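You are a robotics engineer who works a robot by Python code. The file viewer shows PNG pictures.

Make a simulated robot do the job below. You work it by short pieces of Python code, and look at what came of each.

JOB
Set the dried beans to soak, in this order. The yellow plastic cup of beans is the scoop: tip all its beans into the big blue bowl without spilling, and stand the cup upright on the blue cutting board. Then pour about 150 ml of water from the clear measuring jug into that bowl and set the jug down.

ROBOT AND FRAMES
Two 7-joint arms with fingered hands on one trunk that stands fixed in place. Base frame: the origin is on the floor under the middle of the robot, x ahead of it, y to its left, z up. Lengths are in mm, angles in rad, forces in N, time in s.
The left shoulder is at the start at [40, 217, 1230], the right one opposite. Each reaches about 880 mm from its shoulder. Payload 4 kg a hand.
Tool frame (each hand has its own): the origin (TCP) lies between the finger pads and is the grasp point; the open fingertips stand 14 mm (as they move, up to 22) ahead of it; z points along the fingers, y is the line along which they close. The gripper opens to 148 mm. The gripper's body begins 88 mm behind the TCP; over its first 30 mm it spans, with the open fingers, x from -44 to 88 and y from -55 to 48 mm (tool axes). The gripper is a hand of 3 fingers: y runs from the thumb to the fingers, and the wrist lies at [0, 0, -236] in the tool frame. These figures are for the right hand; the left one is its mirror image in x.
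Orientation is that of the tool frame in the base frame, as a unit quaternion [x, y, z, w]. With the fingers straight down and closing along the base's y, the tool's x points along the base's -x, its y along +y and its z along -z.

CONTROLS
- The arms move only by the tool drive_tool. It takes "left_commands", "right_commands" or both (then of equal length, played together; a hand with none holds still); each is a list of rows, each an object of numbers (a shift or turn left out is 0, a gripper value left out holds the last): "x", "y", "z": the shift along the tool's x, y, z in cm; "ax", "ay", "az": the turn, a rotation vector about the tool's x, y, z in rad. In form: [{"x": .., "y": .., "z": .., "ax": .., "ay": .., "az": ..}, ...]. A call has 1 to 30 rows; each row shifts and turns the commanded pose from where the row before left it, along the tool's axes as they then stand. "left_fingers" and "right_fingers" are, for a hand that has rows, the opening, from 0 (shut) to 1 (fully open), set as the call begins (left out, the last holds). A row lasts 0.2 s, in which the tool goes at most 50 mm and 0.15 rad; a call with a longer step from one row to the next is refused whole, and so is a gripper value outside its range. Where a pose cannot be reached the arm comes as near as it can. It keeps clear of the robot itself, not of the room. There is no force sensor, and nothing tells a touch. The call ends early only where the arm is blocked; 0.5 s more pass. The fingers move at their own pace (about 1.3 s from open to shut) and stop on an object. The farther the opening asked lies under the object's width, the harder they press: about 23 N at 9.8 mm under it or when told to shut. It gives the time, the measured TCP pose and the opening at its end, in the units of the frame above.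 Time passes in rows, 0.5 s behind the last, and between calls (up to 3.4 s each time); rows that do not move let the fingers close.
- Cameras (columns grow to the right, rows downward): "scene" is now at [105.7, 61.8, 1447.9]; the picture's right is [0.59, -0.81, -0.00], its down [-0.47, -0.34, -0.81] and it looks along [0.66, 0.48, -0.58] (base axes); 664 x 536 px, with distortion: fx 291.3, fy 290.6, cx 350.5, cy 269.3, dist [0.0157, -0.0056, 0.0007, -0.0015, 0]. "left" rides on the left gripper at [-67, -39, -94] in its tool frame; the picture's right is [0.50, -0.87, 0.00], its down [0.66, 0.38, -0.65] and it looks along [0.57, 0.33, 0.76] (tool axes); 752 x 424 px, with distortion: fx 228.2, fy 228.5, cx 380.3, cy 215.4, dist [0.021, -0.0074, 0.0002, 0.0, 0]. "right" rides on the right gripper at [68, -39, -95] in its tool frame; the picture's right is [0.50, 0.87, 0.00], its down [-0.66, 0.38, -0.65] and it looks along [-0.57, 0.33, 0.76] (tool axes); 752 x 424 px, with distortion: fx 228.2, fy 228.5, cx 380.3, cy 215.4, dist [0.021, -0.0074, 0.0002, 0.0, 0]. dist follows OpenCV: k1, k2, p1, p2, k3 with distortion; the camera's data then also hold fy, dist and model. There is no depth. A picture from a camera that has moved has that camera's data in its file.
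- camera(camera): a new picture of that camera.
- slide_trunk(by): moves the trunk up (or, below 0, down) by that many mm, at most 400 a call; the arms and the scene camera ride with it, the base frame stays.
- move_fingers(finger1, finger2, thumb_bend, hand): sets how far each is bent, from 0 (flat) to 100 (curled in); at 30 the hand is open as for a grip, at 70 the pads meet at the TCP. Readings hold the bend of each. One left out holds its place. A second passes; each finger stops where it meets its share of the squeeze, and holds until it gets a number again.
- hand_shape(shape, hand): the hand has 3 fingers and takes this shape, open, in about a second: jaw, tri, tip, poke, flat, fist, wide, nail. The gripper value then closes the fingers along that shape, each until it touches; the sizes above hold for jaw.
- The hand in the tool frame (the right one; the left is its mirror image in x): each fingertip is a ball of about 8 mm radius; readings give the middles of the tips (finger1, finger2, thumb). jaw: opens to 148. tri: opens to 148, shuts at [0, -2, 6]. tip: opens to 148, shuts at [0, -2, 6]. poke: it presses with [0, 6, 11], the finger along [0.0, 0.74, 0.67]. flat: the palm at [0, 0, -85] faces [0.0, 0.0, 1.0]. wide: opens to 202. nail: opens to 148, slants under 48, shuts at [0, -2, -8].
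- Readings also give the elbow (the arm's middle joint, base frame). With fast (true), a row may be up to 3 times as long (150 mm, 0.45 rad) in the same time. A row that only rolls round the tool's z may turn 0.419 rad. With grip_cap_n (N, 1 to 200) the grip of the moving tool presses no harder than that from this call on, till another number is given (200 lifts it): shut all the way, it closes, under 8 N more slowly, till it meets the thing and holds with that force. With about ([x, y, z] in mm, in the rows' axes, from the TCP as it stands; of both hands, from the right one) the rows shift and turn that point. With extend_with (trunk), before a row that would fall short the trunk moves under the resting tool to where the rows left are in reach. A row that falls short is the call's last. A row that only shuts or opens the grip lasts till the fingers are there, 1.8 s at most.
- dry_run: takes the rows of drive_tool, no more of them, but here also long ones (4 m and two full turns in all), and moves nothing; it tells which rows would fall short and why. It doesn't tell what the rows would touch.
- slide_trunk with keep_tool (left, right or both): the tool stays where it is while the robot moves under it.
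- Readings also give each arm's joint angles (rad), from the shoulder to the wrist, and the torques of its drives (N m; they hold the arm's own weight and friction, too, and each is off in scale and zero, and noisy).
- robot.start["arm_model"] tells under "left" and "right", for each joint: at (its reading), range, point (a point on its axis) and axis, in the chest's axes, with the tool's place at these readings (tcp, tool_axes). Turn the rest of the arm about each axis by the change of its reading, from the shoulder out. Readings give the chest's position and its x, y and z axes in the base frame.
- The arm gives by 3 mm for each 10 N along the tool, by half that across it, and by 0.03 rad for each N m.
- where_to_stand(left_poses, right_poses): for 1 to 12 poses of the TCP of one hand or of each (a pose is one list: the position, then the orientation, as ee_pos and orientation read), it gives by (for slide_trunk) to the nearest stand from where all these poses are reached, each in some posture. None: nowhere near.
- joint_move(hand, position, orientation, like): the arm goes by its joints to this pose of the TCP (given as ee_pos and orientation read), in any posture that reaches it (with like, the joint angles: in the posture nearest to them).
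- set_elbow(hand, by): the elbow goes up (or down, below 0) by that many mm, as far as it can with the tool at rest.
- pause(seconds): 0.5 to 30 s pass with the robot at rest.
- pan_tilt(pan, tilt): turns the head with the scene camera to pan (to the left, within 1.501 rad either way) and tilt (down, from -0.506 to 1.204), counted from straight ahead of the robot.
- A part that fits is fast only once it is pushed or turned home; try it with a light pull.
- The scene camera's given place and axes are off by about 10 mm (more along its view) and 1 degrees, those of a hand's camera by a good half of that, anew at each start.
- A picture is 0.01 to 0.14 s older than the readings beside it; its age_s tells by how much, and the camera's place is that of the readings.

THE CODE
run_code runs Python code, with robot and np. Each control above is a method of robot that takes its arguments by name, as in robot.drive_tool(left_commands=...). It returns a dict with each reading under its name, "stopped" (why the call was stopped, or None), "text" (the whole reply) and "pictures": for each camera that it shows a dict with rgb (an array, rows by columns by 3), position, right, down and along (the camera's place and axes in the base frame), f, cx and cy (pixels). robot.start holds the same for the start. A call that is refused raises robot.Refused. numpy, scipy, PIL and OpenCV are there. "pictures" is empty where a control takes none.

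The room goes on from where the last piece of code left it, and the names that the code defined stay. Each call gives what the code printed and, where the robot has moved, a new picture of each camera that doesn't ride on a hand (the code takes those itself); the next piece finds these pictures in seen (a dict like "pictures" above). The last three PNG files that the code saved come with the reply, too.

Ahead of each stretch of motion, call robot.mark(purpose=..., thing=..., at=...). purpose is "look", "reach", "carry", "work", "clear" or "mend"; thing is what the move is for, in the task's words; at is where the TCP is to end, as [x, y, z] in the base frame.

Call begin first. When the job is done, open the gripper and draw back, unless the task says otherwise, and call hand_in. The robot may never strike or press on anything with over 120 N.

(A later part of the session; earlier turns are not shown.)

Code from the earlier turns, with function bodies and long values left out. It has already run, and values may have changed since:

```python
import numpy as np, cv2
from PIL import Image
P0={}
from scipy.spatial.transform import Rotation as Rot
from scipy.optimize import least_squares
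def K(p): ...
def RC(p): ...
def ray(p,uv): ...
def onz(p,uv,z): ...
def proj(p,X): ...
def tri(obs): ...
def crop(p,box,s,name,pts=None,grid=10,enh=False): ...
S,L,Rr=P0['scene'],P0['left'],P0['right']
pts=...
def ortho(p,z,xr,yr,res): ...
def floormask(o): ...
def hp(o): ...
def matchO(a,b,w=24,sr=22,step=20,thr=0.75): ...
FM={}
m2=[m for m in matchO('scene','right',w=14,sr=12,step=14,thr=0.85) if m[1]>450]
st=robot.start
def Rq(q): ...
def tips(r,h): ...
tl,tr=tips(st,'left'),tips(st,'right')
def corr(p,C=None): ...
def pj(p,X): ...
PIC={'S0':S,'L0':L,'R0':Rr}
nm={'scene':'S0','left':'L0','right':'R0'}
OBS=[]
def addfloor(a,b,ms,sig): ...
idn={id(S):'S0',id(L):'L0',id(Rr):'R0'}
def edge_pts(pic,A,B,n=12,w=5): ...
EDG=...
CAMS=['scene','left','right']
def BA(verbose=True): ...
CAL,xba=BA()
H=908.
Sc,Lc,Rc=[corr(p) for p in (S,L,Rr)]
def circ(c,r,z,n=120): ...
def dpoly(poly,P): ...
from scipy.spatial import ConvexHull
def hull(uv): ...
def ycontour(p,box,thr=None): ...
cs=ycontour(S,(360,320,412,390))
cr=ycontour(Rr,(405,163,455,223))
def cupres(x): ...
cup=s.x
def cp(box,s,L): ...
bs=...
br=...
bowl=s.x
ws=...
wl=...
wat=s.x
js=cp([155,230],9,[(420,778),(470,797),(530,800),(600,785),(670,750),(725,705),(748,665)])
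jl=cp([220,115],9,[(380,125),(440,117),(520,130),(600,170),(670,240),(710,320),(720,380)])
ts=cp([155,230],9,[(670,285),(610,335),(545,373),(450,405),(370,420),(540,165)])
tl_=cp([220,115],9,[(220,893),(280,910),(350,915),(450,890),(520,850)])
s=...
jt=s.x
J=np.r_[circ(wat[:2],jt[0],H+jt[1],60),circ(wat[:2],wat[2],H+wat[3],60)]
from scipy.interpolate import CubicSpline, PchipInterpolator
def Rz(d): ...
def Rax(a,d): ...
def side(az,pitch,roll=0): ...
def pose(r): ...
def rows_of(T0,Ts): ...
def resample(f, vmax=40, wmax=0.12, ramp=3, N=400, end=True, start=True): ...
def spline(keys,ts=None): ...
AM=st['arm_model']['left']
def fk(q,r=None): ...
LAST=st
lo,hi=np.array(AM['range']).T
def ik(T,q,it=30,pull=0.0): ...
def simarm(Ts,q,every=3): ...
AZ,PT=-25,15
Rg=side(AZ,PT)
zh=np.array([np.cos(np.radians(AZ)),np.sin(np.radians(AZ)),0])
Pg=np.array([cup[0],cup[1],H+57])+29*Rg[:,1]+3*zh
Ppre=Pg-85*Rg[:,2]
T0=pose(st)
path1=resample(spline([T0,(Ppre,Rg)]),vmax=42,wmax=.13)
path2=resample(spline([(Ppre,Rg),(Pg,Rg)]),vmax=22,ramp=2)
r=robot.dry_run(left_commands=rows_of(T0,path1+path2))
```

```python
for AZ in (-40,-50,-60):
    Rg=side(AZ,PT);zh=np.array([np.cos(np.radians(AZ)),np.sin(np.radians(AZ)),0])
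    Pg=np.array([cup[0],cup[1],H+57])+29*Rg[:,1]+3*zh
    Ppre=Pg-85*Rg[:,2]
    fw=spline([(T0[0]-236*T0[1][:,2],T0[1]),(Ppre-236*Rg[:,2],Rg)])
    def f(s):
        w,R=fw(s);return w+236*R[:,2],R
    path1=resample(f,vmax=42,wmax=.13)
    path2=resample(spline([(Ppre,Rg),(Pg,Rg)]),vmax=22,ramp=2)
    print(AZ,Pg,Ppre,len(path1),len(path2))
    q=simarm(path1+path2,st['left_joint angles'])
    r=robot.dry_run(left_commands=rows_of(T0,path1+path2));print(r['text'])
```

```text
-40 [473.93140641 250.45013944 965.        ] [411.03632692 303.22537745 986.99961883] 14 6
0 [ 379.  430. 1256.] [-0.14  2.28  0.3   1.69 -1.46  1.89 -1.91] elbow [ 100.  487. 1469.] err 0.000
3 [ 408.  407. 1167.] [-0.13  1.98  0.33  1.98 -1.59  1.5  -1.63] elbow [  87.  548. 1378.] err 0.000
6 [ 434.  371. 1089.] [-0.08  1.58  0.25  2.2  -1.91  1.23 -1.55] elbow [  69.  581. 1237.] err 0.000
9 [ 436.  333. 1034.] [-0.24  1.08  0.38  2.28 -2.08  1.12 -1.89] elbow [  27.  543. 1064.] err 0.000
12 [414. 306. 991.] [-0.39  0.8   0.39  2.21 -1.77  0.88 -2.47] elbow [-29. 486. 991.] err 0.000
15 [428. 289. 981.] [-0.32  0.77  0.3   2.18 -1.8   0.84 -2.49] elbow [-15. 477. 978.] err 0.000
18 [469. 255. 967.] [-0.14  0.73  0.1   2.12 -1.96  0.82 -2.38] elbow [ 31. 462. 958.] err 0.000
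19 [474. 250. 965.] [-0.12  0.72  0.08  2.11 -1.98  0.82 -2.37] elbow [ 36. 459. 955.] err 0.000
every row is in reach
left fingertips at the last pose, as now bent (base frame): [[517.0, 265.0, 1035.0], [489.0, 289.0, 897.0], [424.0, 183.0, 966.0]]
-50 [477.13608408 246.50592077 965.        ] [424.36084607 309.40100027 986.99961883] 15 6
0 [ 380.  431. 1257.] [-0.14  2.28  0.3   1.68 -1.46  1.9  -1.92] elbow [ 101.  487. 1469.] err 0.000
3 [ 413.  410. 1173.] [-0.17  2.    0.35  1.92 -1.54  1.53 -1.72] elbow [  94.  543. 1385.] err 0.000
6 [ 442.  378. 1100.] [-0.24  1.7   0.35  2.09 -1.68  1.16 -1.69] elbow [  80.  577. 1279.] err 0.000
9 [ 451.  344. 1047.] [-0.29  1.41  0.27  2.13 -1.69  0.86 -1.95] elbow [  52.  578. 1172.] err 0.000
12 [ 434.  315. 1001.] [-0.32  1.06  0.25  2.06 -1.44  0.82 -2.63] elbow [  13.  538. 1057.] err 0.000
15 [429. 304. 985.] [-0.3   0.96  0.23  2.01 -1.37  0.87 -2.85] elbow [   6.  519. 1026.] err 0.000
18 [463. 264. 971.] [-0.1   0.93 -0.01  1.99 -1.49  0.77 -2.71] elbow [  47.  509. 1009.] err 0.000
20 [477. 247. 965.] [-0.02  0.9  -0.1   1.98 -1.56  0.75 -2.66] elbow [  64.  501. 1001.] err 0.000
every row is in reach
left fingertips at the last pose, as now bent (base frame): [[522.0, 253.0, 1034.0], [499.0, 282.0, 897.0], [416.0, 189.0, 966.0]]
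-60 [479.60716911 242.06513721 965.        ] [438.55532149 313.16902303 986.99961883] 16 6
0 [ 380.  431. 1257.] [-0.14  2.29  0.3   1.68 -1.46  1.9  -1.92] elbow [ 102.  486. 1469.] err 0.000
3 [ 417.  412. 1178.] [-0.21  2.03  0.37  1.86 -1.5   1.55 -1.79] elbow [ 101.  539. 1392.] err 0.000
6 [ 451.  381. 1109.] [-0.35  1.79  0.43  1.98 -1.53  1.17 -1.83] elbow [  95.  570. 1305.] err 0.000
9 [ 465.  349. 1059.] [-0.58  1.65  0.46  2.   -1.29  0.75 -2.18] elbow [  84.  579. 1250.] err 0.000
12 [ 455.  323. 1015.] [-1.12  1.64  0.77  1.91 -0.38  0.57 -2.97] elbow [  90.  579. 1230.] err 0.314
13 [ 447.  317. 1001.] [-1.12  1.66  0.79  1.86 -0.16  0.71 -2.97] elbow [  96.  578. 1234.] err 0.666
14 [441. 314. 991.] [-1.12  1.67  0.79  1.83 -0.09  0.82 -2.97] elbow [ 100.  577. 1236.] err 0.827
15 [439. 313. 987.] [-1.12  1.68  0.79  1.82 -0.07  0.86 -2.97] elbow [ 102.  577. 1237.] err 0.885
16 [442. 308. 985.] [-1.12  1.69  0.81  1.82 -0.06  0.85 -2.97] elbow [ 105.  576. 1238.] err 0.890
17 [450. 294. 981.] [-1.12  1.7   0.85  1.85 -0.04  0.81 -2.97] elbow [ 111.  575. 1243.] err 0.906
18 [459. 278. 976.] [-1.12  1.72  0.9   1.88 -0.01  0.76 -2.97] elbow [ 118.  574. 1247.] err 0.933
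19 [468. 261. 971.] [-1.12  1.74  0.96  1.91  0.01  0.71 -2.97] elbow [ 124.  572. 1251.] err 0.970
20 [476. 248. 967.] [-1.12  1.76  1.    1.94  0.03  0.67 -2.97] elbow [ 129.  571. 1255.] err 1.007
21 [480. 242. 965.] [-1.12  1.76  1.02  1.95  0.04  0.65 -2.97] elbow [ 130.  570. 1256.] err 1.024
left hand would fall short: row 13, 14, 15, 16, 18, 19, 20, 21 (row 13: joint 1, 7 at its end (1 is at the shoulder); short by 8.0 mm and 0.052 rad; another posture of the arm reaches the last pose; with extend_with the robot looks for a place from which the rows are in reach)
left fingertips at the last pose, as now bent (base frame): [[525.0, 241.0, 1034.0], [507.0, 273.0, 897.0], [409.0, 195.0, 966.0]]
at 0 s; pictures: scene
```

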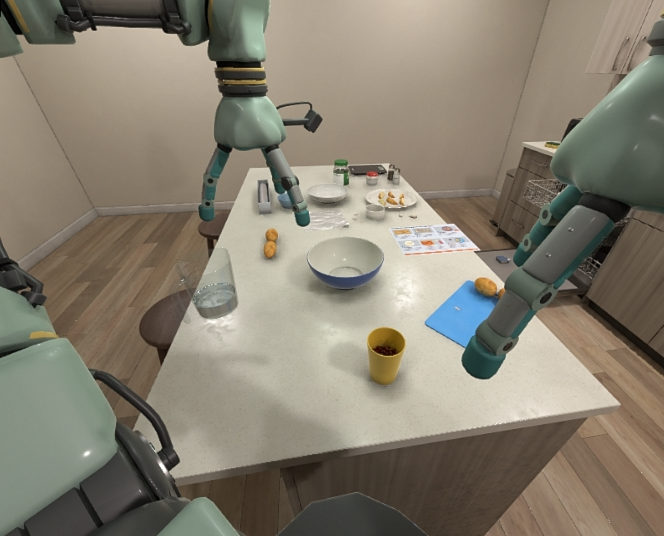

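```python
def azv(a): return np.array([np.cos(np.radians(a)),np.sin(np.radians(a)),0])
EZ=np.array([0,0,1.])
def wristpath(keys,ts=None,off=236):
    fw=spline([(p-off*R[:,2],R) for p,R in keys],ts)
    def f(s):
        w,R=fw(s);return w+off*R[:,2],R
    return f
def cup_plan(AZ,PT=15,azp=15,dl=30,azb=-5,place=(705,138)):
    Rg=side(AZ,PT);Pg=np.array([cup[0],cup[1],H+57])+29*Rg[:,1]+3*azv(AZ);Ppre=Pg-85*Rg[:,2]
    base=np.array([cup[0],cup[1],H]);bT=Rg.T@(base-Pg);aT=Rg.T@EZ
    def tilt(th,lipz,back):
        R=Rax(np.cross(EZ,azv(90-dl)),th)@side(0,PT)
        yaw=azp-np.degrees(np.arctan2(R[1,2],R[0,2]))-0.15*th
        R=Rz(yaw)@R;lipT=bT+aT*cup[4]+side(0,PT).T@azv(90-dl)*cup[3]
        lip=np.array([bowl[0],bowl[1],H+lipz])-back*azv(90-dl+yaw)
        return lip-R@lipT,R
    Rb=side(azb,PT);Pb=np.array([*place,H+5])-Rb@bT
    return Rg,Pg,Ppre,tilt,Rb,Pb
def chain(qs):
    return np.array([fk(q)[2][3] for q in qs])
def simq(Ts,q):
    out=[];es=[]
    for T in Ts:
        q,e=ik(T,q);out.append(q);es.append(e)
    return np.array(out),max(es)
for dz in (0,100):
  LAST=dict(st);LAST['chest position']=np.array(st['chest position'])+[0,0,dz]
  for AZ in (-30,-40,-47):
    Rg,Pg,Ppre,tilt,Rb,Pb=cup_plan(AZ)
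    Ts=(T0[0]+[0,0,dz],T0[1])
    segs={'app':resample(wristpath([Ts,(Ppre,Rg)]))+resample(spline([(Ppre,Rg),(Pg,Rg)])),
    'carry':resample(spline([(Pg,Rg),(Pg+[10,10,70],Rg),tilt(30,200,70)])),
    'pour':[tilt(t,np.interp(t,[30,60,90,130],[200,160,125,115]),np.interp(t,[30,60],[70,25])) for t in range(30,131,5)],
    'board':resample(spline([tilt(130,115,25),tilt(60,190,90),(Pb+[0,0,70],Rb),(Pb,Rb)]))}
    q=st['left_joint angles'];print('dz',dz,'AZ',AZ)
    for k,v in segs.items():
        qs,e=simq(v,q);q=qs[-1];E=chain(qs)
        print('  ',k,'err %.3f'%e,'lowest elbow',E[E[:,2].argmin()].round(0),'end',E[-1].round(0),q.round(2),'margin %.2f'%np.minimum(qs-lo,hi-qs).min())
LAST=st
```

```text
dz 0 AZ -30
   app err 0.000 lowest elbow [ 17. 436. 937.] end [ 17. 436. 937.] [-0.18  0.64  0.1   2.23 -2.35  0.8  -2.05] margin 0.09
   carry err 0.284 lowest elbow [ 21. 439. 939.] end [ 225.  532. 1232.] [ 1.61  1.12 -1.78  1.93 -2.83  1.15  0.07] margin 0.03
   pour err 0.224 lowest elbow [ 182.  527. 1099.] end [ 182.  527. 1099.] [ 0.72  1.07 -0.72  1.6  -2.83  0.45  1.51] margin 0.03
   board err 0.769 lowest elbow [ 183.  529. 1105.] end [ 395.  235. 1313.] [ 1.87  0.1  -2.54  1.79 -2.83  1.29  0.89] margin 0.03
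dz 0 AZ -40
   app err 0.000 lowest elbow [ 36. 461. 957.] end [ 36. 461. 957.] [-0.12  0.73  0.07  2.11 -1.98  0.81 -2.36] margin 0.24
   carry err 0.261 lowest elbow [ 40. 464. 960.] end [ 224.  532. 1227.] [ 1.58  1.12 -1.73  1.93 -2.83  1.16  0.04] margin 0.03
   pour err 0.224 lowest elbow [ 182.  527. 1099.] end [ 182.  527. 1099.] [ 0.72  1.07 -0.72  1.6  -2.83  0.45  1.51] margin 0.03
   board err 0.769 lowest elbow [ 183.  529. 1105.] end [ 395.  235. 1313.] [ 1.87  0.1  -2.54  1.79 -2.83  1.29  0.89] margin 0.03
dz 0 AZ -47
   app err 0.000 lowest elbow [ 55. 489. 986.] end [ 55. 489. 986.] [-0.06  0.85 -0.03  2.02 -1.69  0.77 -2.56] margin 0.24
   carry err 0.251 lowest elbow [ 57. 493. 990.] end [ 224.  532. 1225.] [ 1.57  1.12 -1.72  1.93 -2.83  1.17  0.03] margin 0.03
   pour err 0.224 lowest elbow [ 182.  527. 1099.] end [ 182.  527. 1099.] [ 0.72  1.07 -0.72  1.6  -2.83  0.45  1.51] margin 0.03
   board err 0.769 lowest elbow [ 183.  529. 1105.] end [ 395.  235. 1313.] [ 1.87  0.1  -2.54  1.79 -2.83  1.29  0.89] margin 0.03
dz 100 AZ -30
   app err 0.000 lowest elbow [   8.  453. 1052.] end [   8.  453. 1052.] [-0.22  0.72 -0.16  1.97 -2.08  0.34 -2.18] margin 0.16
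   carry err 0.543 lowest elbow [ 102.  402. 1020.] end [ 246.  518. 1314.] [ 1.56  1.04 -2.01  1.89 -2.83  1.11  0.41] margin 0.03
   pour err 0.610 lowest elbow [ 175.  480. 1114.] end [ 175.  480. 1114.] [ 0.45  0.84 -0.42  1.43 -2.64  0.3   1.09] margin 0.03
   board err 0.917 lowest elbow [ 175.  483. 1118.] end [ 405.  195. 1336.] [ 1.66 -0.01 -2.54  1.6  -2.83  1.29  1.01] margin 0.03
dz 100 AZ -40
   app err 0.000 lowest elbow [  28.  457. 1054.] end [  28.  457. 1054.] [-0.15  0.73 -0.14  1.86 -1.59  0.55 -2.77] margin 0.03
   carry err 0.536 lowest elbow [ 124.  417. 1035.] end [ 243.  520. 1306.] [ 1.51  1.05 -1.94  1.89 -2.83  1.11  0.37] margin 0.03
   pour err 0.597 lowest elbow [ 175.  480. 1114.] end [ 175.  480. 1114.] [ 0.45  0.84 -0.42  1.43 -2.64  0.3   1.09] margin 0.03
   board err 0.917 lowest elbow [ 175.  483. 1118.] end [ 405.  195. 1336.] [ 1.66 -0.01 -2.54  1.6  -2.83  1.29  1.01] margin 0.03
dz 100 AZ -47
   app err 0.138 lowest elbow [  42.  434. 1035.] end [  42.  434. 1035.] [-0.09  0.64 -0.02  1.77 -1.62  0.87 -2.97] margin 0.03
   carry err 0.533 lowest elbow [ 131.  406. 1030.] end [ 242.  520. 1303.] [ 1.49  1.06 -1.92  1.89 -2.83  1.11  0.35] margin 0.03
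   pour err 0.592 lowest elbow [ 175.  480. 1114.] end [ 175.  480. 1114.] [ 0.45  0.84 -0.42  1.43 -2.64  0.3   1.09] margin 0.03
   board err 0.917 lowest elbow [ 175.  483. 1118.] end [ 405.  195. 1336.] [ 1.66 -0.01 -2.54  1.6  -2.83  1.29  1.01] margin 0.03
at 0 s; pictures: none, as the robot has not moved
```

```python
_AX=np.array(AM['axis']);_AX/=np.linalg.norm(_AX,axis=1)[:,None];_PT=np.array(AM['point']);_AT=np.array(AM['at'])
_KK=np.array([[[0,-a[2],a[1]],[a[2],0,-a[0]],[-a[1],a[0],0]] for a in _AX]);_K2=_KK@_KK
U,_,Vt=np.linalg.svd(np.array(AM['tool_axes']).T);_TA=U@Vt;I3=np.eye(3)
def fk(q,r=None):
    r=r or LAST
    d=np.array(q)-_AT;Rs=I3+np.sin(d)[:,None,None]*_KK+(1-np.cos(d))[:,None,None]*_K2
    R=I3;t=np.zeros(3);Pj=np.zeros((7,3));Ax=np.zeros((7,3))
    for i in range(7):
        Pj[i]=R@_PT[i]+t;Ax[i]=R@_AX[i];R=R@Rs[i];t=Pj[i]-R@_PT[i]
    C=np.array(r['chest axes']).T;c=np.array(r['chest position'])
    return C@(R@np.array(AM['tcp'])+t)+c+[6,2,-3.7],C@R@_TA,Pj@C.T+c,Ax@C.T
for dz in (0,50,100):
  LAST=dict(st);LAST['chest position']=np.array(st['chest position'])+[0,0,dz]
  for AZ,azp,azb in ((-35,-20,-35),(-40,-25,-40),(-40,-35,-45),(-45,-35,-45)):
    Rg,Pg,Ppre,tilt,Rb,Pb=cup_plan(AZ,azp=azp,azb=azb)
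    Ts=(T0[0]+[0,0,dz],T0[1])
    segs={'app':resample(wristpath([Ts,(Ppre,Rg)]),N=60)+resample(spline([(Ppre,Rg),(Pg,Rg)]),N=20),
    'carry':resample(spline([(Pg,Rg),(Pg+[10,10,70],Rg),tilt(30,200,70)]),N=60),
    'pour':[tilt(t,np.interp(t,[30,60,90,130],[200,160,125,115]),np.interp(t,[30,60],[70,25])) for t in range(30,131,5)],
    'board':resample(spline([tilt(130,115,25),tilt(60,190,90),(Pb+[0,0,70],Rb),(Pb,Rb)]),N=60)}
    q=st['left_joint angles'];print('dz',dz,'AZ',AZ,azp,azb)
    for k,v in segs.items():
        qs,e=simq(v,q);q=qs[-1];E=chain(qs)
        print('  ',k,'err %.3f'%e,'low',E[E[:,2].argmin()].round(0),'end',E[-1].round(0),q.round(2),'margin %.2f'%np.minimum(qs-lo,hi-qs).min(),'q6min %.2f'%qs[:,5].min())
LAST=st
```

```text
dz 0 AZ -35 -20 -35
   app err 0.000 low [ 22. 430. 932.] end [ 22. 430. 932.] [-0.16  0.61  0.16  2.2  -2.19  0.91 -2.27] margin 0.14 q6min 0.90
   carry err 0.000 low [ 26. 433. 934.] end [ 158.  506. 1039.] [ 0.43  0.9   0.12  1.74 -2.24  1.37 -1.76] margin 0.23 q6min 0.93
   pour err 0.000 low [ 245.  438. 1023.] end [ 248.  435. 1023.] [ 0.7   0.62  0.35  1.13 -2.17  1.66 -0.76] margin 0.54 q6min 1.37
   board err 0.000 low [266. 355. 978.] end [266. 355. 978.] [ 0.65  0.42 -0.41  1.39 -2.22  0.74 -2.27] margin 0.36 q6min 0.74
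dz 0 AZ -40 -25 -40
   app err 0.000 low [ 32. 447. 945.] end [ 32. 447. 945.] [-0.13  0.67  0.13  2.14 -2.02  0.9  -2.39] margin 0.21 q6min 0.90
   carry err 0.000 low [ 35. 450. 947.] end [ 150.  521. 1060.] [ 0.43  0.98  0.06  1.66 -2.04  1.31 -1.88] margin 0.30 q6min 0.91
   pour err 0.000 low [ 236.  465. 1047.] end [ 243.  461. 1048.] [ 0.74  0.72  0.16  1.   -1.95  1.64 -0.85] margin 0.74 q6min 1.31
   board err 0.000 low [276. 358. 988.] end [276. 358. 988.] [ 0.69  0.43 -0.42  1.31 -2.02  0.78 -2.49] margin 0.52 q6min 0.78
dz 0 AZ -40 -35 -45
   app err 0.000 low [ 32. 447. 945.] end [ 32. 447. 945.] [-0.13  0.67  0.13  2.14 -2.02  0.9  -2.39] margin 0.21 q6min 0.90
   carry err 0.000 low [ 36. 450. 947.] end [ 155.  532. 1084.] [ 0.51  1.05 -0.02  1.46 -1.8   1.41 -2.22] margin 0.30 q6min 0.91
   pour err 0.000 low [ 155.  532. 1084.] end [ 268.  475. 1107.] [ 0.97  0.8  -0.17  0.62 -1.79  1.84 -1.21] margin 0.58 q6min 1.41
   board err 0.000 low [286. 351. 995.] end [286. 351. 995.] [ 0.73  0.41 -0.39  1.21 -1.91  0.9  -2.71] margin 0.29 q6min 0.90
dz 0 AZ -45 -35 -45
   app err 0.000 low [ 44. 466. 961.] end [ 44. 466. 961.] [-0.09  0.75  0.08  2.07 -1.85  0.88 -2.51] margin 0.28 q6min 0.88
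   carry err 0.000 low [ 47. 469. 964.] end [ 150.  538. 1093.] [ 0.52  1.08 -0.08  1.46 -1.74  1.35 -2.21] margin 0.37 q6min 0.89
   pour err 0.000 low [ 150.  538. 1093.] end [ 266.  478. 1110.] [ 0.97  0.82 -0.24  0.62 -1.71  1.81 -1.2 ] margin 0.58 q6min 1.35
   board err 0.000 low [287. 357. 999.] end [287. 357. 999.] [ 0.74  0.43 -0.43  1.21 -1.87  0.86 -2.7 ] margin 0.31 q6min 0.86
dz 50 AZ -35 -20 -35
   app err 0.000 low [  8. 415. 973.] end [  8. 415. 973.] [-0.2   0.56  0.12  2.08 -2.08  0.81 -2.44] margin 0.17 q6min 0.81
   carry err 0.000 low [ 10. 417. 974.] end [ 146.  492. 1064.] [ 0.34  0.85  0.14  1.71 -2.22  1.28 -1.82] margin 0.32 q6min 0.83
   pour err 0.000 low [ 231.  434. 1056.] end [ 241.  429. 1060.] [ 0.65  0.59  0.35  1.04 -2.12  1.62 -0.88] margin 0.56 q6min 1.28
   board err 0.000 low [ 258.  341. 1014.] end [ 258.  341. 1014.] [ 0.61  0.38 -0.4   1.27 -2.07  0.65 -2.46] margin 0.37 q6min 0.65
dz 50 AZ -40 -25 -40
   app err 0.000 low [ 21. 440. 990.] end [ 21. 440. 990.] [-0.17  0.65  0.06  2.02 -1.9   0.78 -2.55] margin 0.24 q6min 0.78
   carry err 0.000 low [ 23. 443. 992.] end [ 136.  515. 1092.] [ 0.34  0.96  0.05  1.63 -1.99  1.19 -1.93] margin 0.38 q6min 0.79
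   pour err 0.000 low [ 221.  467. 1084.] end [ 237.  458. 1089.] [ 0.7   0.71  0.11  0.9  -1.85  1.58 -0.97] margin 0.80 q6min 1.19
   board err 0.000 low [ 270.  346. 1026.] end [ 270.  346. 1026.] [ 0.66  0.4  -0.43  1.18 -1.86  0.71 -2.68] margin 0.32 q6min 0.71
dz 50 AZ -40 -35 -45
   app err 0.000 low [ 21. 440. 990.] end [ 21. 440. 990.] [-0.17  0.65  0.06  2.02 -1.9   0.78 -2.55] margin 0.24 q6min 0.78
   carry err 0.000 low [ 23. 443. 992.] end [ 145.  527. 1117.] [ 0.42  1.02 -0.04  1.43 -1.74  1.31 -2.29] margin 0.38 q6min 0.79
   pour err 0.000 low [ 145.  527. 1117.] end [ 282.  463. 1160.] [ 1.01  0.76 -0.28  0.39 -1.74  1.87 -1.42] margin 0.35 q6min 1.31
   board err 0.000 low [ 282.  338. 1034.] end [ 282.  338. 1034.] [ 0.7   0.37 -0.39  1.07 -1.78  0.86 -2.91] margin 0.09 q6min 0.86
dz 50 AZ -45 -35 -45
   app err 0.000 low [  35.  457. 1003.] end [  35.  457. 1003.] [-0.12  0.72  0.01  1.96 -1.73  0.8  -2.69] margin 0.13 q6min 0.80
   carry err 0.000 low [  37.  460. 1006.] end [ 142.  533. 1127.] [ 0.43  1.06 -0.1   1.43 -1.67  1.25 -2.28] margin 0.35 q6min 0.80
   pour err 0.000 low [ 142.  533. 1127.] end [ 281.  465. 1161.] [ 1.01  0.78 -0.35  0.39 -1.66  1.85 -1.42] margin 0.35 q6min 1.25
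   board err 0.000 low [ 283.  344. 1038.] end [ 283.  344. 1038.] [ 0.71  0.39 -0.43  1.07 -1.73  0.82 -2.9 ] margin 0.10 q6min 0.82
dz 100 AZ -35 -20 -35
   app err 0.000 low [   2.  414. 1023.] end [   2.  414. 1023.] [-0.22  0.57  0.03  1.94 -1.9   0.66 -2.62] margin 0.20 q6min 0.66
   carry err 0.000 low [   3.  417. 1025.] end [ 131.  488. 1102.] [ 0.26  0.83  0.1   1.65 -2.15  1.13 -1.86] margin 0.42 q6min 0.67
   pour err 0.000 low [ 214.  439. 1097.] end [ 234.  431. 1106.] [ 0.62  0.61  0.27  0.9  -1.97  1.52 -1.  ] margin 0.66 q6min 1.13
   board err 0.000 low [ 257.  332. 1059.] end [ 257.  332. 1059.] [ 0.6   0.36 -0.45  1.12 -1.8   0.55 -2.72] margin 0.28 q6min 0.55
dz 100 AZ -40 -25 -40
   app err 0.000 low [  18.  438. 1039.] end [  18.  438. 1039.] [-0.18  0.66 -0.04  1.89 -1.71  0.66 -2.76] margin 0.07 q6min 0.66
   carry err 0.000 low [  19.  442. 1042.] end [ 124.  515. 1136.] [ 0.27  0.96 -0.03  1.57 -1.86  1.02 -1.98] margin 0.29 q6min 0.66
   pour err 0.000 low [ 210.  471. 1129.] end [ 238.  457. 1139.] [ 0.7   0.72 -0.04  0.73 -1.66  1.52 -1.13] margin 0.70 q6min 1.02
   board err 0.000 low [ 270.  333. 1071.] end [ 270.  333. 1071.] [ 0.65  0.36 -0.46  1.02 -1.63  0.66 -2.96] margin 0.05 q6min 0.65
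dz 100 AZ -40 -35 -45
   app err 0.000 low [  18.  438. 1039.] end [  18.  438. 1039.] [-0.18  0.66 -0.04  1.89 -1.71  0.66 -2.76] margin 0.07 q6min 0.66
   carry err 0.000 low [  19.  442. 1042.] end [ 138.  524. 1158.] [ 0.37  1.01 -0.12  1.37 -1.62  1.19 -2.38] margin 0.29 q6min 0.66
   pour err 0.047 low [ 138.  524. 1158.] end [ 266.  467. 1190.] [ 0.92  0.8  -0.5   0.44 -1.4   1.73 -1.43] margin 0.15 q6min 1.19
   board err 0.189 low [ 285.  327. 1082.] end [ 285.  327. 1082.] [ 0.7   0.34 -0.44  0.89 -1.56  0.81 -2.97] margin 0.03 q6min 0.69
dz 100 AZ -45 -35 -45
   app err 0.083 low [  30.  424. 1028.] end [  30.  424. 1028.] [-0.13  0.6   0.03  1.82 -1.7   0.87 -2.92] margin 0.03 q6min 0.75
   carry err 0.000 low [  31.  428. 1031.] end [ 141.  517. 1146.] [ 0.37  0.97 -0.04  1.37 -1.71  1.26 -2.38] margin 0.12 q6min 0.87
   pour err 0.046 low [ 141.  517. 1146.] end [ 266.  466. 1188.] [ 0.91  0.79 -0.44  0.44 -1.46  1.74 -1.43] margin 0.15 q6min 1.26
   board err 0.189 low [ 285.  327. 1082.] end [ 285.  327. 1082.] [ 0.7   0.34 -0.44  0.89 -1.57  0.81 -2.97] margin 0.03 q6min 0.72
at 0 s; pictures: none, as the robot has not moved
```

```python
AZ=-33
Rg,Pg,Ppre,tilt,Rb,Pb=cup_plan(AZ,azp=-18,azb=-30)
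def show(r,keys=('time_s','stopped','left_ee_pos','left_orientation','left_opening','left_bend','left_fingertips','left_joint angles','left_joint torques','left_elbow','chest position')):
    global LAST
    LAST=r
    for k in keys:
        if k in r:print(k,r[k])
def snap(c,name=None):
    r=robot.camera(camera=c);p=r['pictures'][c];p['cam']=c
    if name:PIC[name]=p
    return p
robot.mark(purpose='reach',thing='yellow plastic cup of beans',at=Pg.round(0).tolist())
r=robot.slide_trunk(by=90,keep_tool='left');print(r['text'][-300:])
r=robot.move_fingers(finger1=49,finger2=54,thumb_bend=30,hand='left');show(r)
S1=snap('scene','S1');L1=snap('left','L1');R1=snap('right','R1')
crop(S1,(170,100,340,300),6,'a.png',pts=pj(corr(S1),tips(r,'left')))
crop(L1,(0,0,752,424),2,'b.png',grid=50)
```

```text
, 2.457]
right_joint torques: [14.81, 2.63, 5.32, -2.48, 0.26, 0.01, 0.01]
right_elbow: [330.0, -241.8, 1540.7]
trunk travel left (down, up): [-490.0, 16.0]
chest position: [4.7, 1.9, 1316.9]
chest axes: [[1.0, 0.0, -0.0034], [0.0, 1.0, -0.0019], [0.0034, 0.0019, 1.0]]
head pan, tilt: [0.634, 0.616]
time_s 4.5
stopped None
left_ee_pos [375.6, 430.9, 1267.7]
left_orientation [0.0, 1.0, 0.0, -0.001]
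left_opening 101.5
left_bend [49.0, 54.0, 31.0]
left_fingertips [[-39.6, 23.0, 6.4], [33.3, 18.9, 6.5], [-0.3, -85.7, 4.8]]
left_joint angles [-0.168, 2.168, 0.267, 1.876, -1.531, 1.749, -1.705]
left_joint torques [12.15, 11.13, 4.64, -4.7, -0.11, 0.21, -0.08]
left_elbow [104.3, 515.5, 1524.7]
chest position [4.6, 1.8, 1316.9]
at 5 s; pictures: scene, a.png, b.png
```

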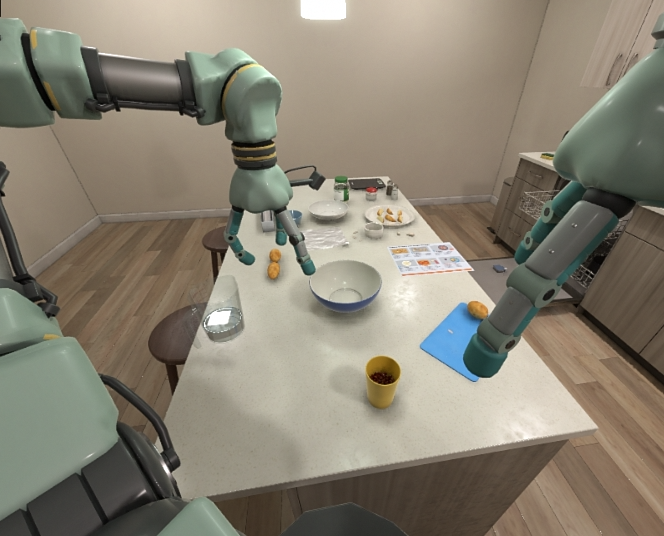

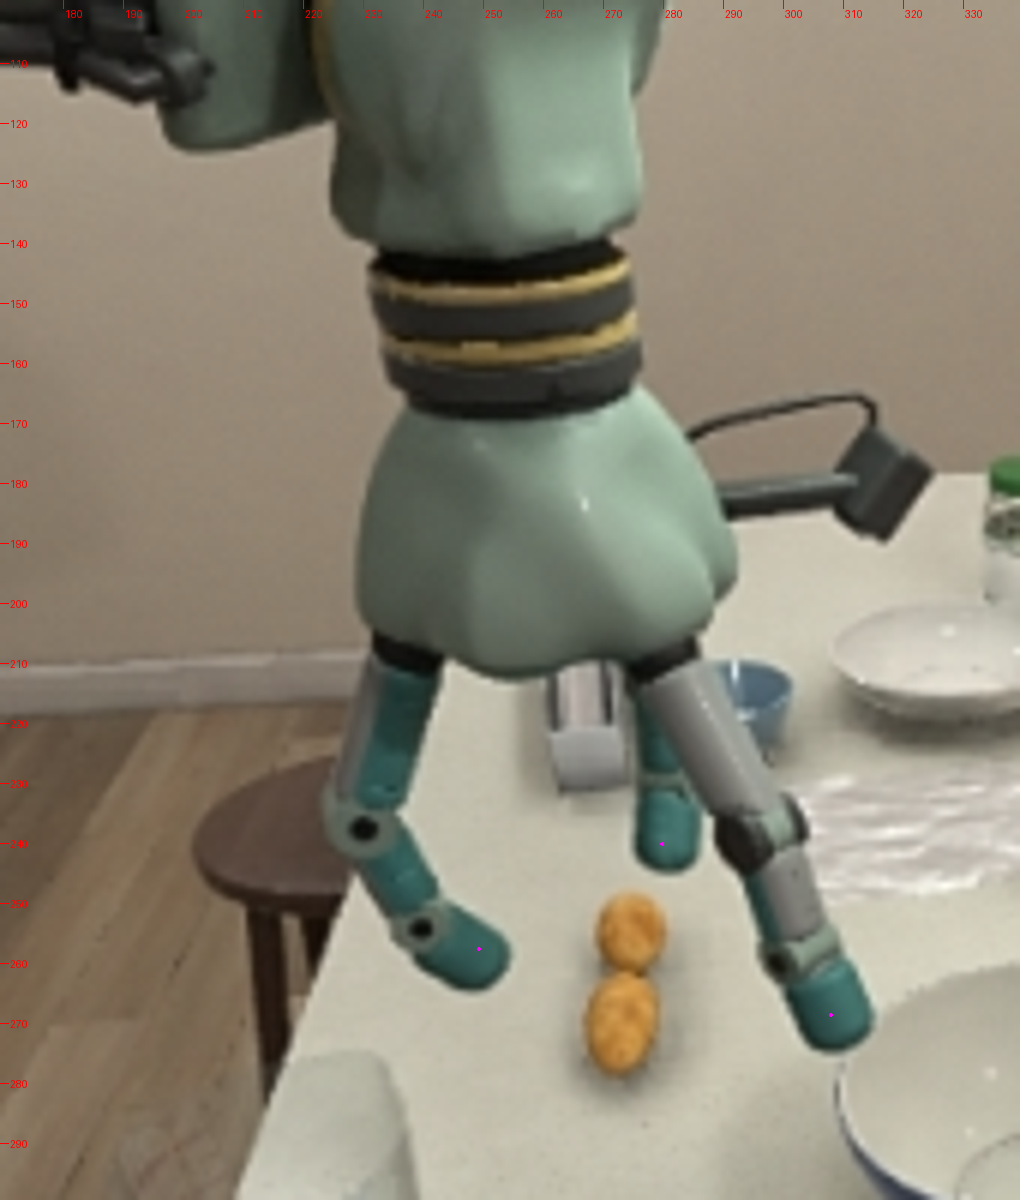

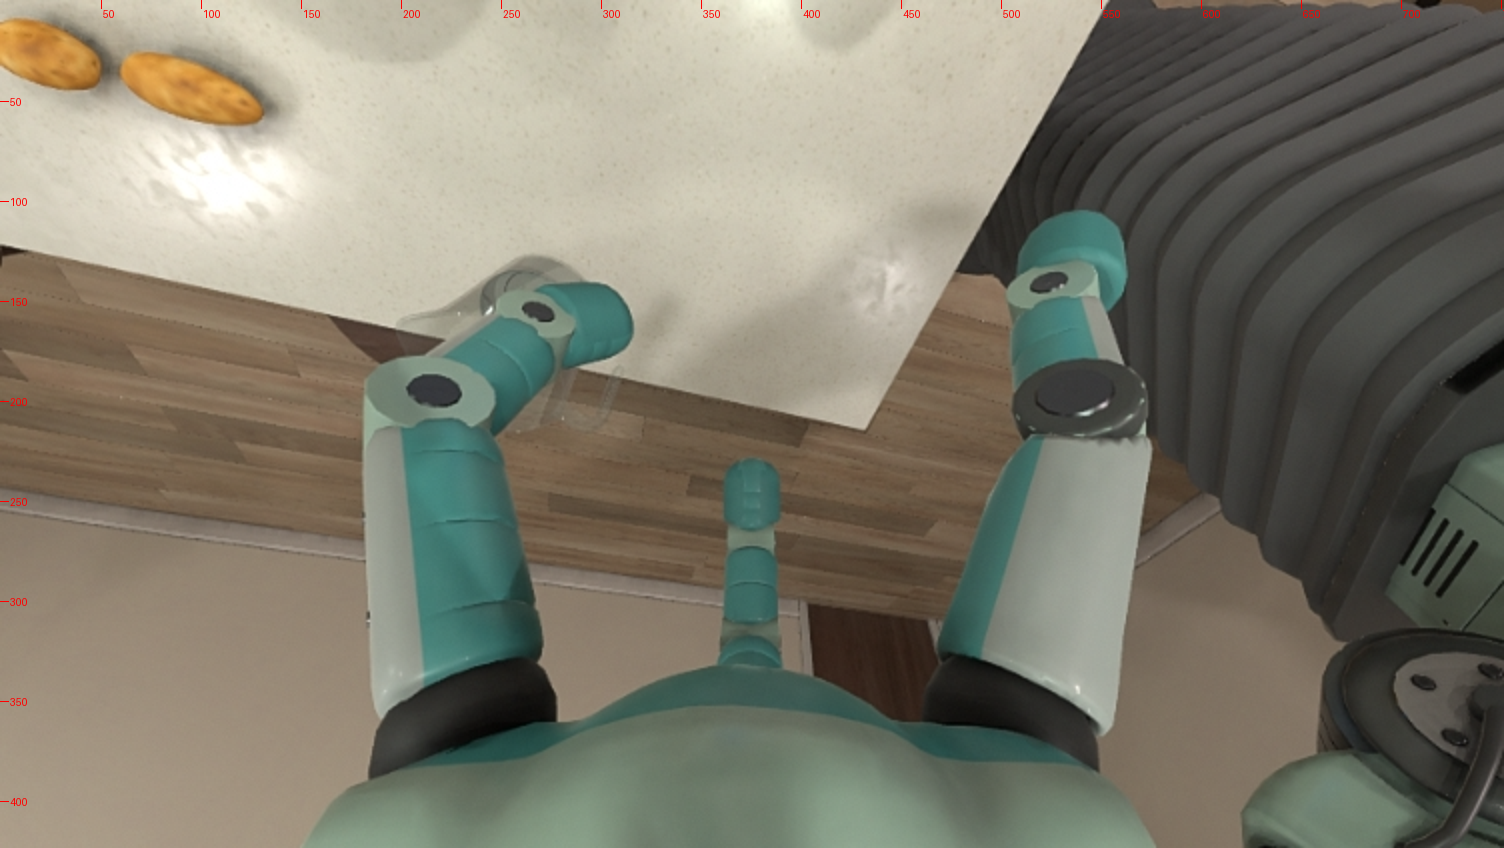

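```python
def fplane(p,T,uv,ang,off):
    # point in finger plane (radial dir ang in tool), lateral offset off toward camera
    o,d=ray(p,uv);o=T[1].T@(o-T[0]);d=T[1].T@d
    er=azv(ang);n=np.cross(EZ,er);sg=np.sign(o@n)
    X=o+d*(sg*off-o@n)/(d@n);return round(X@er,1),round(X[2],1)
T1=pose(LAST);S1c=corr(S1);L1c=corr(L1)
print('bend54 f2 scene',[fplane(S1c,T1,uv,30,o) for uv,o in zip(cp([170,100],6,[(408,655),(364,828),(420,929),(480,958)]),(0,9,8,0))])
print('bend30 f2 scene',[fplane(Sc,T0,uv,30,o) for uv,o in zip(cp([185,85],7,[(277,440),(177,671),(159,831),(155,910)]),(0,9,8,0))])
for o in (7,9):
  print('bend49 f1 left',[fplane(L1c,T1,uv,150,o) for uv in [(216.5,195),(268.5,155.5)]],'bend30',[fplane(Lc,T0,uv,150,o) for uv in [(202.7,195),(215.5,137.5)]])
im=Image.new('RGB',(1500,800))
im.paste(crop(S1,(180,265,260,355),9,None),(0,0));im.paste(crop(L1,(185,115,325,230),5,None,enh=True),(750,0));im.save('a.png')
```

```text
bend54 f2 scene [(np.float64(39.3), np.float64(-83.0)), (np.float64(59.8), np.float64(-41.5)), (np.float64(52.4), np.float64(-8.0)), (np.float64(38.7), np.float64(9.8))]
bend30 f2 scene [(np.float64(38.4), np.float64(-85.8)), (np.float64(66.8), np.float64(-46.6)), (np.float64(78.2), np.float64(-14.6)), (np.float64(83.8), np.float64(5.3))]
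bend49 f1 left [(np.float64(59.4), np.float64(-38.8)), (np.float64(54.9), np.float64(-7.5))] bend30 [(np.float64(62.1), np.float64(-42.1)), (np.float64(73.0), np.float64(-12.6))]
bend49 f1 left [(np.float64(58.7), np.float64(-40.7)), (np.float64(54.3), np.float64(-10.3))] bend30 [(np.float64(61.2), np.float64(-43.9)), (np.float64(71.8), np.float64(-15.4))]
at 5 s; pictures: a.png
```

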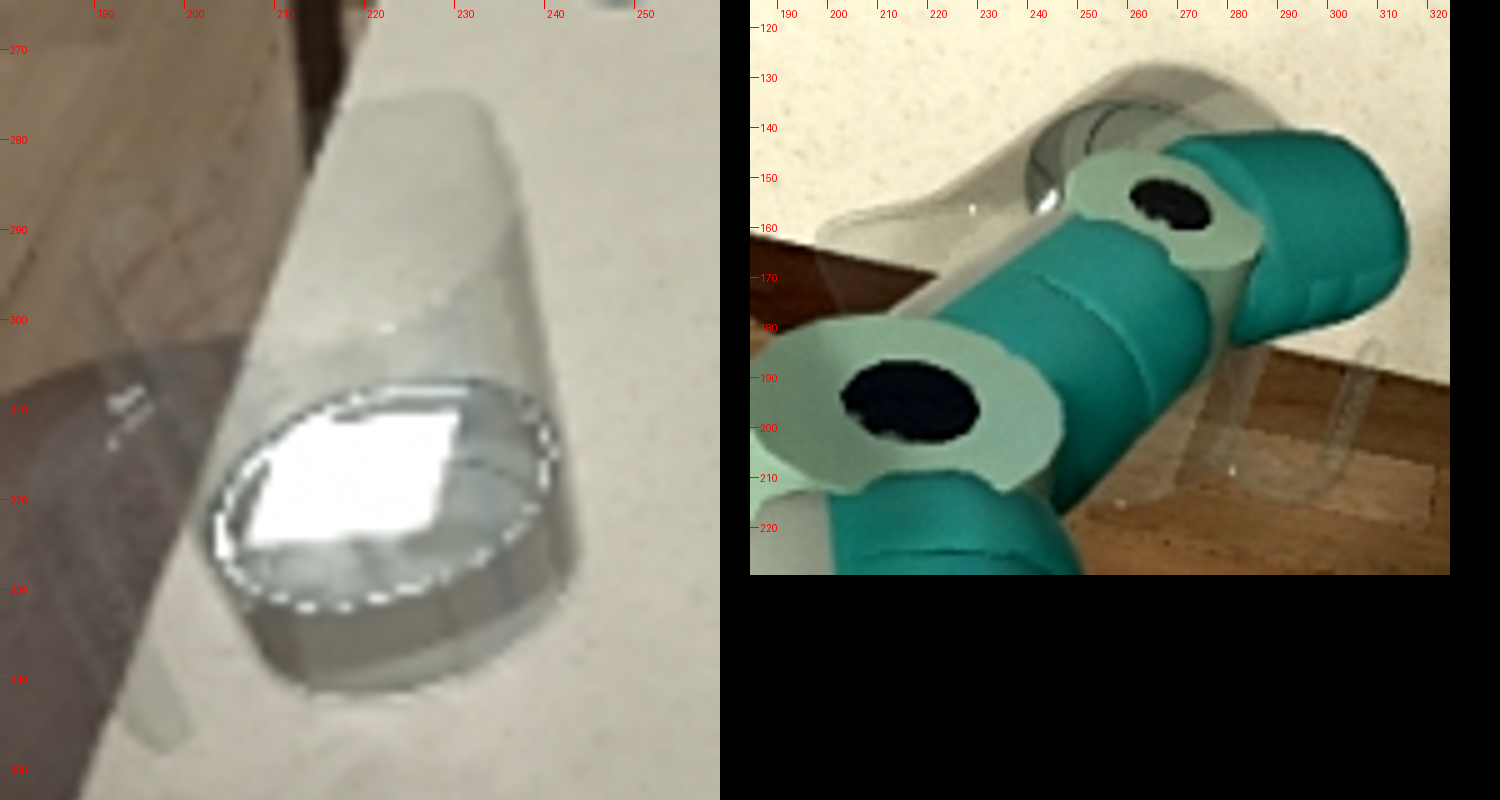

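```python
Rg=side(AZ,15);Pg=np.array([cup[0],cup[1],H+60])+30*Rg[:,1]-2*azv(AZ);Ppre=Pg-75*Rg[:,2]+[0,0,6]
T1=pose(LAST)
path1=resample(wristpath([T1,(Ppre,Rg)]),vmax=40,wmax=.125)
path2=resample(spline([(Ppre,Rg),(Pg,Rg)]),vmax=22,ramp=2)
q=simarm(path1+path2,LAST['left_joint angles'],every=2)
r=robot.dry_run(left_commands=rows_of(T1,path1+path2));print(r['text'])
if 'every row is in reach' in r['text']:
    robot.mark(purpose='reach',thing='yellow plastic cup of beans',at=Pg.round(0).tolist())
    r=robot.drive_tool(left_commands=rows_of(T1,path1));show(r);CMD=path1[-1]
    L2=snap('left','L2');S2=snap('scene','S2');R2=snap('right','R2')
    X=np.r_[circ(cup[:2],cup[2],H,40),circ(cup[:2],cup[3],H+cup[4],40)]
    crop(L2,(0,0,752,424),2,'a.png',grid=50,pts=pj(corr(L2),X))
    crop(R2,(0,0,752,424),2,'b.png',grid=50)
```

```text
0 [ 378.  429. 1260.] [-0.17  2.15  0.27  1.9  -1.54  1.72 -1.69] elbow [ 103.  518. 1515.] err 0.000
2 [ 392.  417. 1209.] [-0.17  1.99  0.27  2.04 -1.65  1.52 -1.53] elbow [  96.  546. 1467.] err 0.000
4 [ 411.  396. 1150.] [-0.19  1.79  0.21  2.2  -1.87  1.3  -1.38] elbow [  85.  572. 1395.] err 0.000
6 [ 425.  373. 1104.] [-0.17  1.49  0.16  2.29 -2.16  1.23 -1.39] elbow [  66.  581. 1290.] err 0.000
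8 [ 432.  350. 1066.] [-0.29  1.2   0.24  2.32 -2.34  1.12 -1.53] elbow [  32.  559. 1190.] err 0.000
10 [ 430.  326. 1035.] [-0.41  0.99  0.23  2.29 -2.32  0.83 -1.74] elbow [ -10.  526. 1129.] err 0.000
12 [ 416.  304. 1006.] [-0.52  0.92  0.14  2.2  -2.01  0.41 -2.06] elbow [ -42.  509. 1113.] err 0.000
14 [407. 296. 993.] [-0.55  0.97  0.02  2.14 -1.48  0.17 -2.54] elbow [ -42.  517. 1126.] err 0.000
16 [423. 285. 986.] [-0.44  1.   -0.11  2.11 -1.71  0.11 -2.27] elbow [ -18.  521. 1123.] err 0.000
18 [451. 267. 975.] [-0.3   0.87 -0.15  2.06 -1.92  0.26 -2.2 ] elbow [  -2.  492. 1080.] err 0.000
20 [468. 256. 968.] [-0.23  0.82 -0.18  2.02 -1.99  0.31 -2.19] elbow [  12.  478. 1063.] err 0.000
every row is in reach
left fingertips at the last pose, as now bent (base frame): [[493.0, 267.0, 1005.0], [475.0, 274.0, 935.0], [425.0, 182.0, 967.0]]
time_s 8.2
stopped None
left_ee_pos [405.1, 296.1, 993.1]
left_orientation [0.226, 0.76, -0.172, 0.584]
left_opening 101.5
left_bend [49.0, 54.0, 31.0]
left_fingertips [[-39.6, 23.0, 6.4], [33.3, 18.9, 6.5], [-0.3, -85.7, 4.8]]
left_joint angles [-0.504, 1.122, -0.166, 2.119, -2.032, -0.08, -1.813]
left_joint torques [5.03, 10.0, 4.34, 5.18, -0.22, -0.24, -0.05]
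left_elbow [-12.2, 546.2, 1165.3]
chest position [4.5, 2.2, 1322.2]
at 8 s; pictures: scene, a.png, b.png
```

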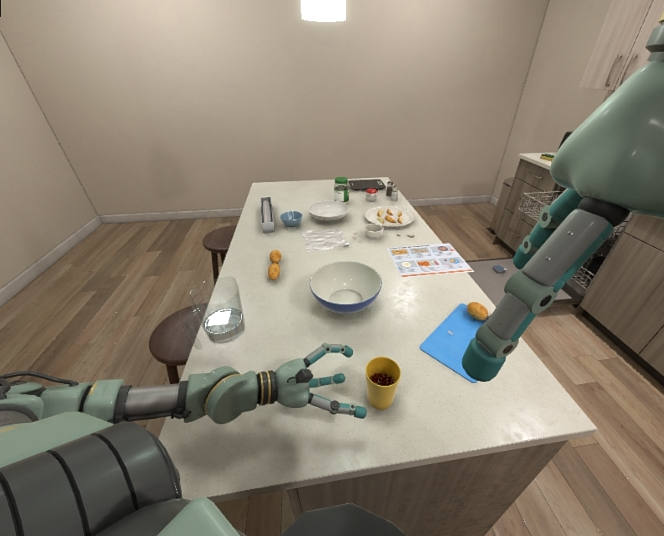

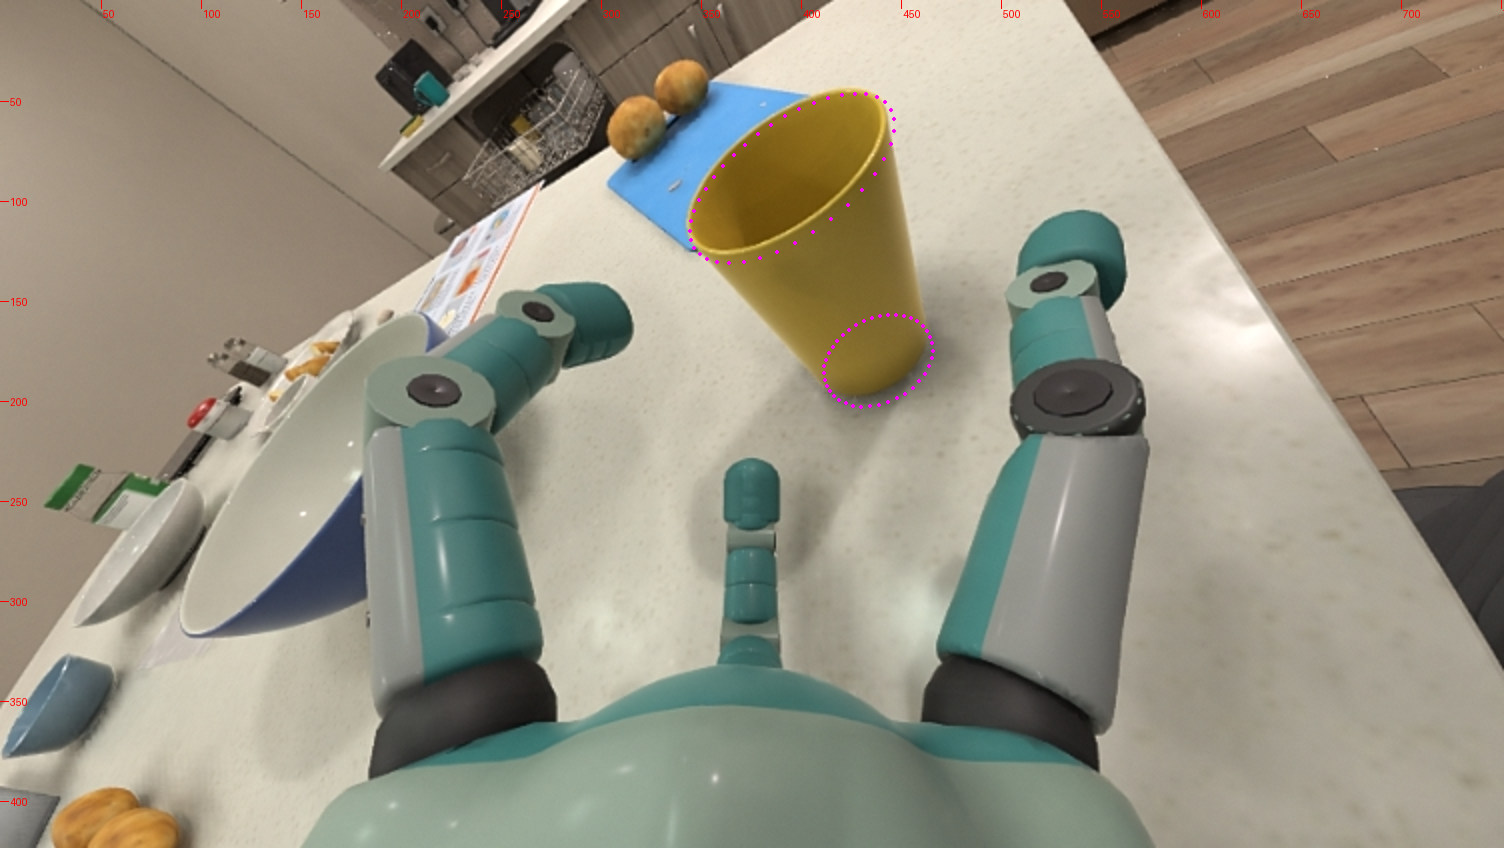

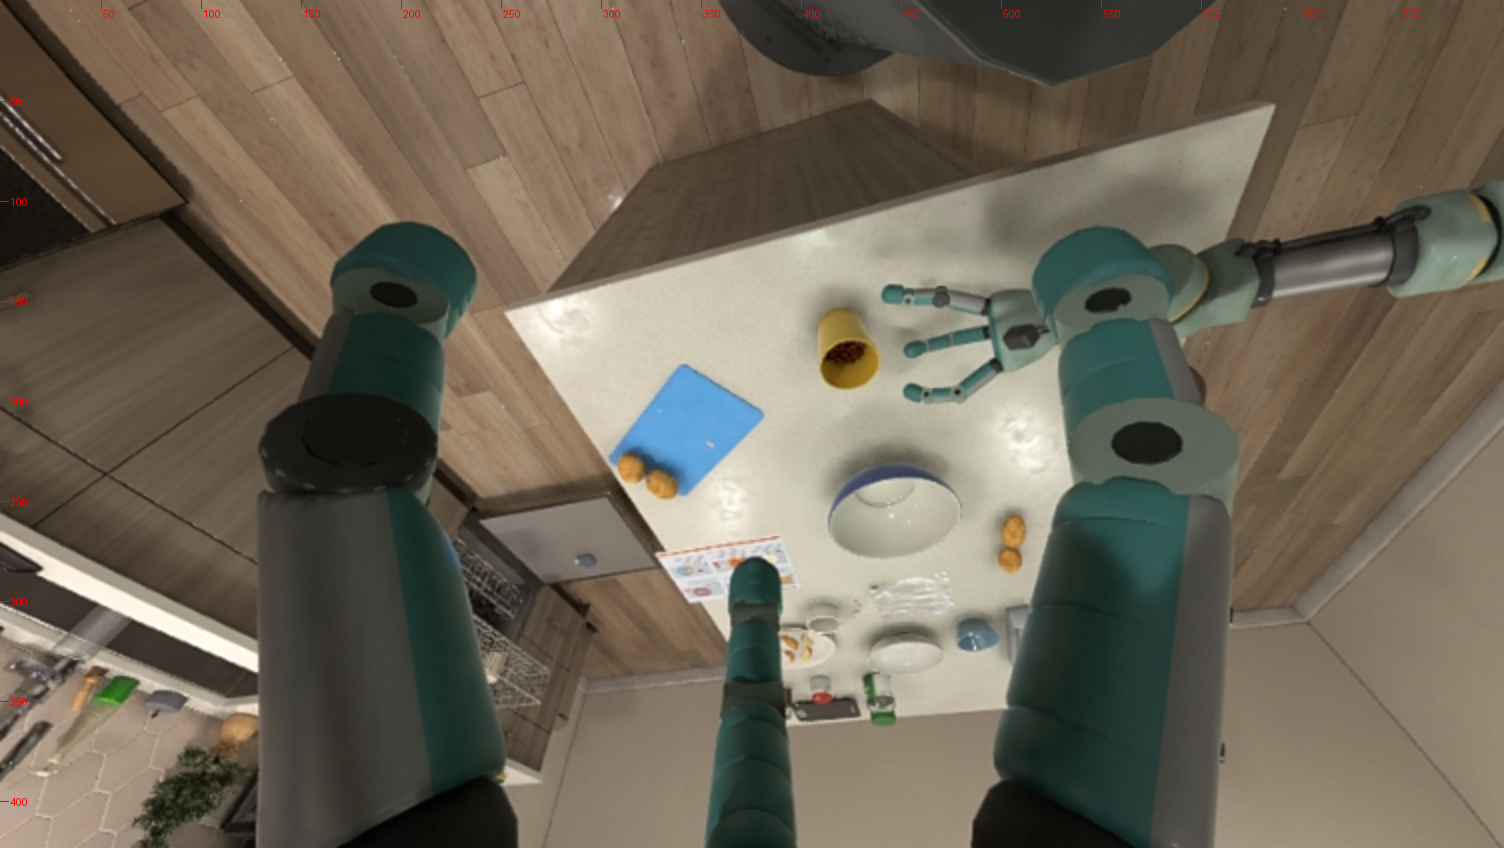

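```python
T2=pose(LAST);tl2=tips(LAST,'left')
S2c,L2c,R2c=corr(S2),corr(L2),corr(R2)
KP=np.array([[669.1,-177.3,908],[26.4,466.6,908],[1100.8,213.1,908],[641.1,219,912.3],[743.6,171.8,912.3],[868.5,136.1,924.8],[890,188,913]])
crop(L2,(200,15,460,140),6,'a.png',pts=pj(L2c,KP))
im=Image.new('RGB',(1500,1000))
im.paste(crop(S2,(300,300,490,430),6,None,pts=pj(S2c,np.r_[KP,tl2])),(0,0))
im.paste(crop(S2,(570,405,610,445),8,None,pts=pj(S2c,KP)),(1150,0))
im.paste(crop(S2,(440,245,480,285),8,None,pts=pj(S2c,KP)),(1150,330))
im.paste(crop(R2,(618,35,658,75),8,None,pts=pj(R2c,KP)),(1150,660))
im.save('b.png')
crop(R2,(245,130,485,290),6,'c.png',pts=pj(R2c,np.r_[KP,tl2]))
print(pj(S2c,np.r_[KP,tl2]).round(1));print(pj(R2c,np.r_[KP,tl2]).round(1));print(pj(L2c,np.r_[KP,tl2]).round(1))
```

```text
[[597.5 428.5]
 [130.2 510.4]
 [473.7 270.8]
 [419.6 347. ]
 [450.2 332. ]
 [477.1 310. ]
 [461.8 302.4]
 [347.7 353.5]
 [340.5 377.7]
 [361.6 411.1]]
[[251.9 155.5]
 [638.1  51.9]
 [327.3 276.4]
 [381.8 207. ]
 [354.8 221.6]
 [330.5 242.1]
 [341.6 247.8]
 [456.1 193.6]
 [456.3 174.4]
 [445.  147.1]]
[[ 500.4  -52.7]
 [2889.5 6110.5]
 [ 272.8   91.1]
 [ 349.   126.4]
 [ 338.8   94.9]
 [ 319.5   70.3]
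 [ 303.8   91.7]
 [ 300.7  168.1]
 [ 379.1  247.2]
 [ 545.2  130. ]]
at 8 s; pictures: a.png, b.png, c.png
```

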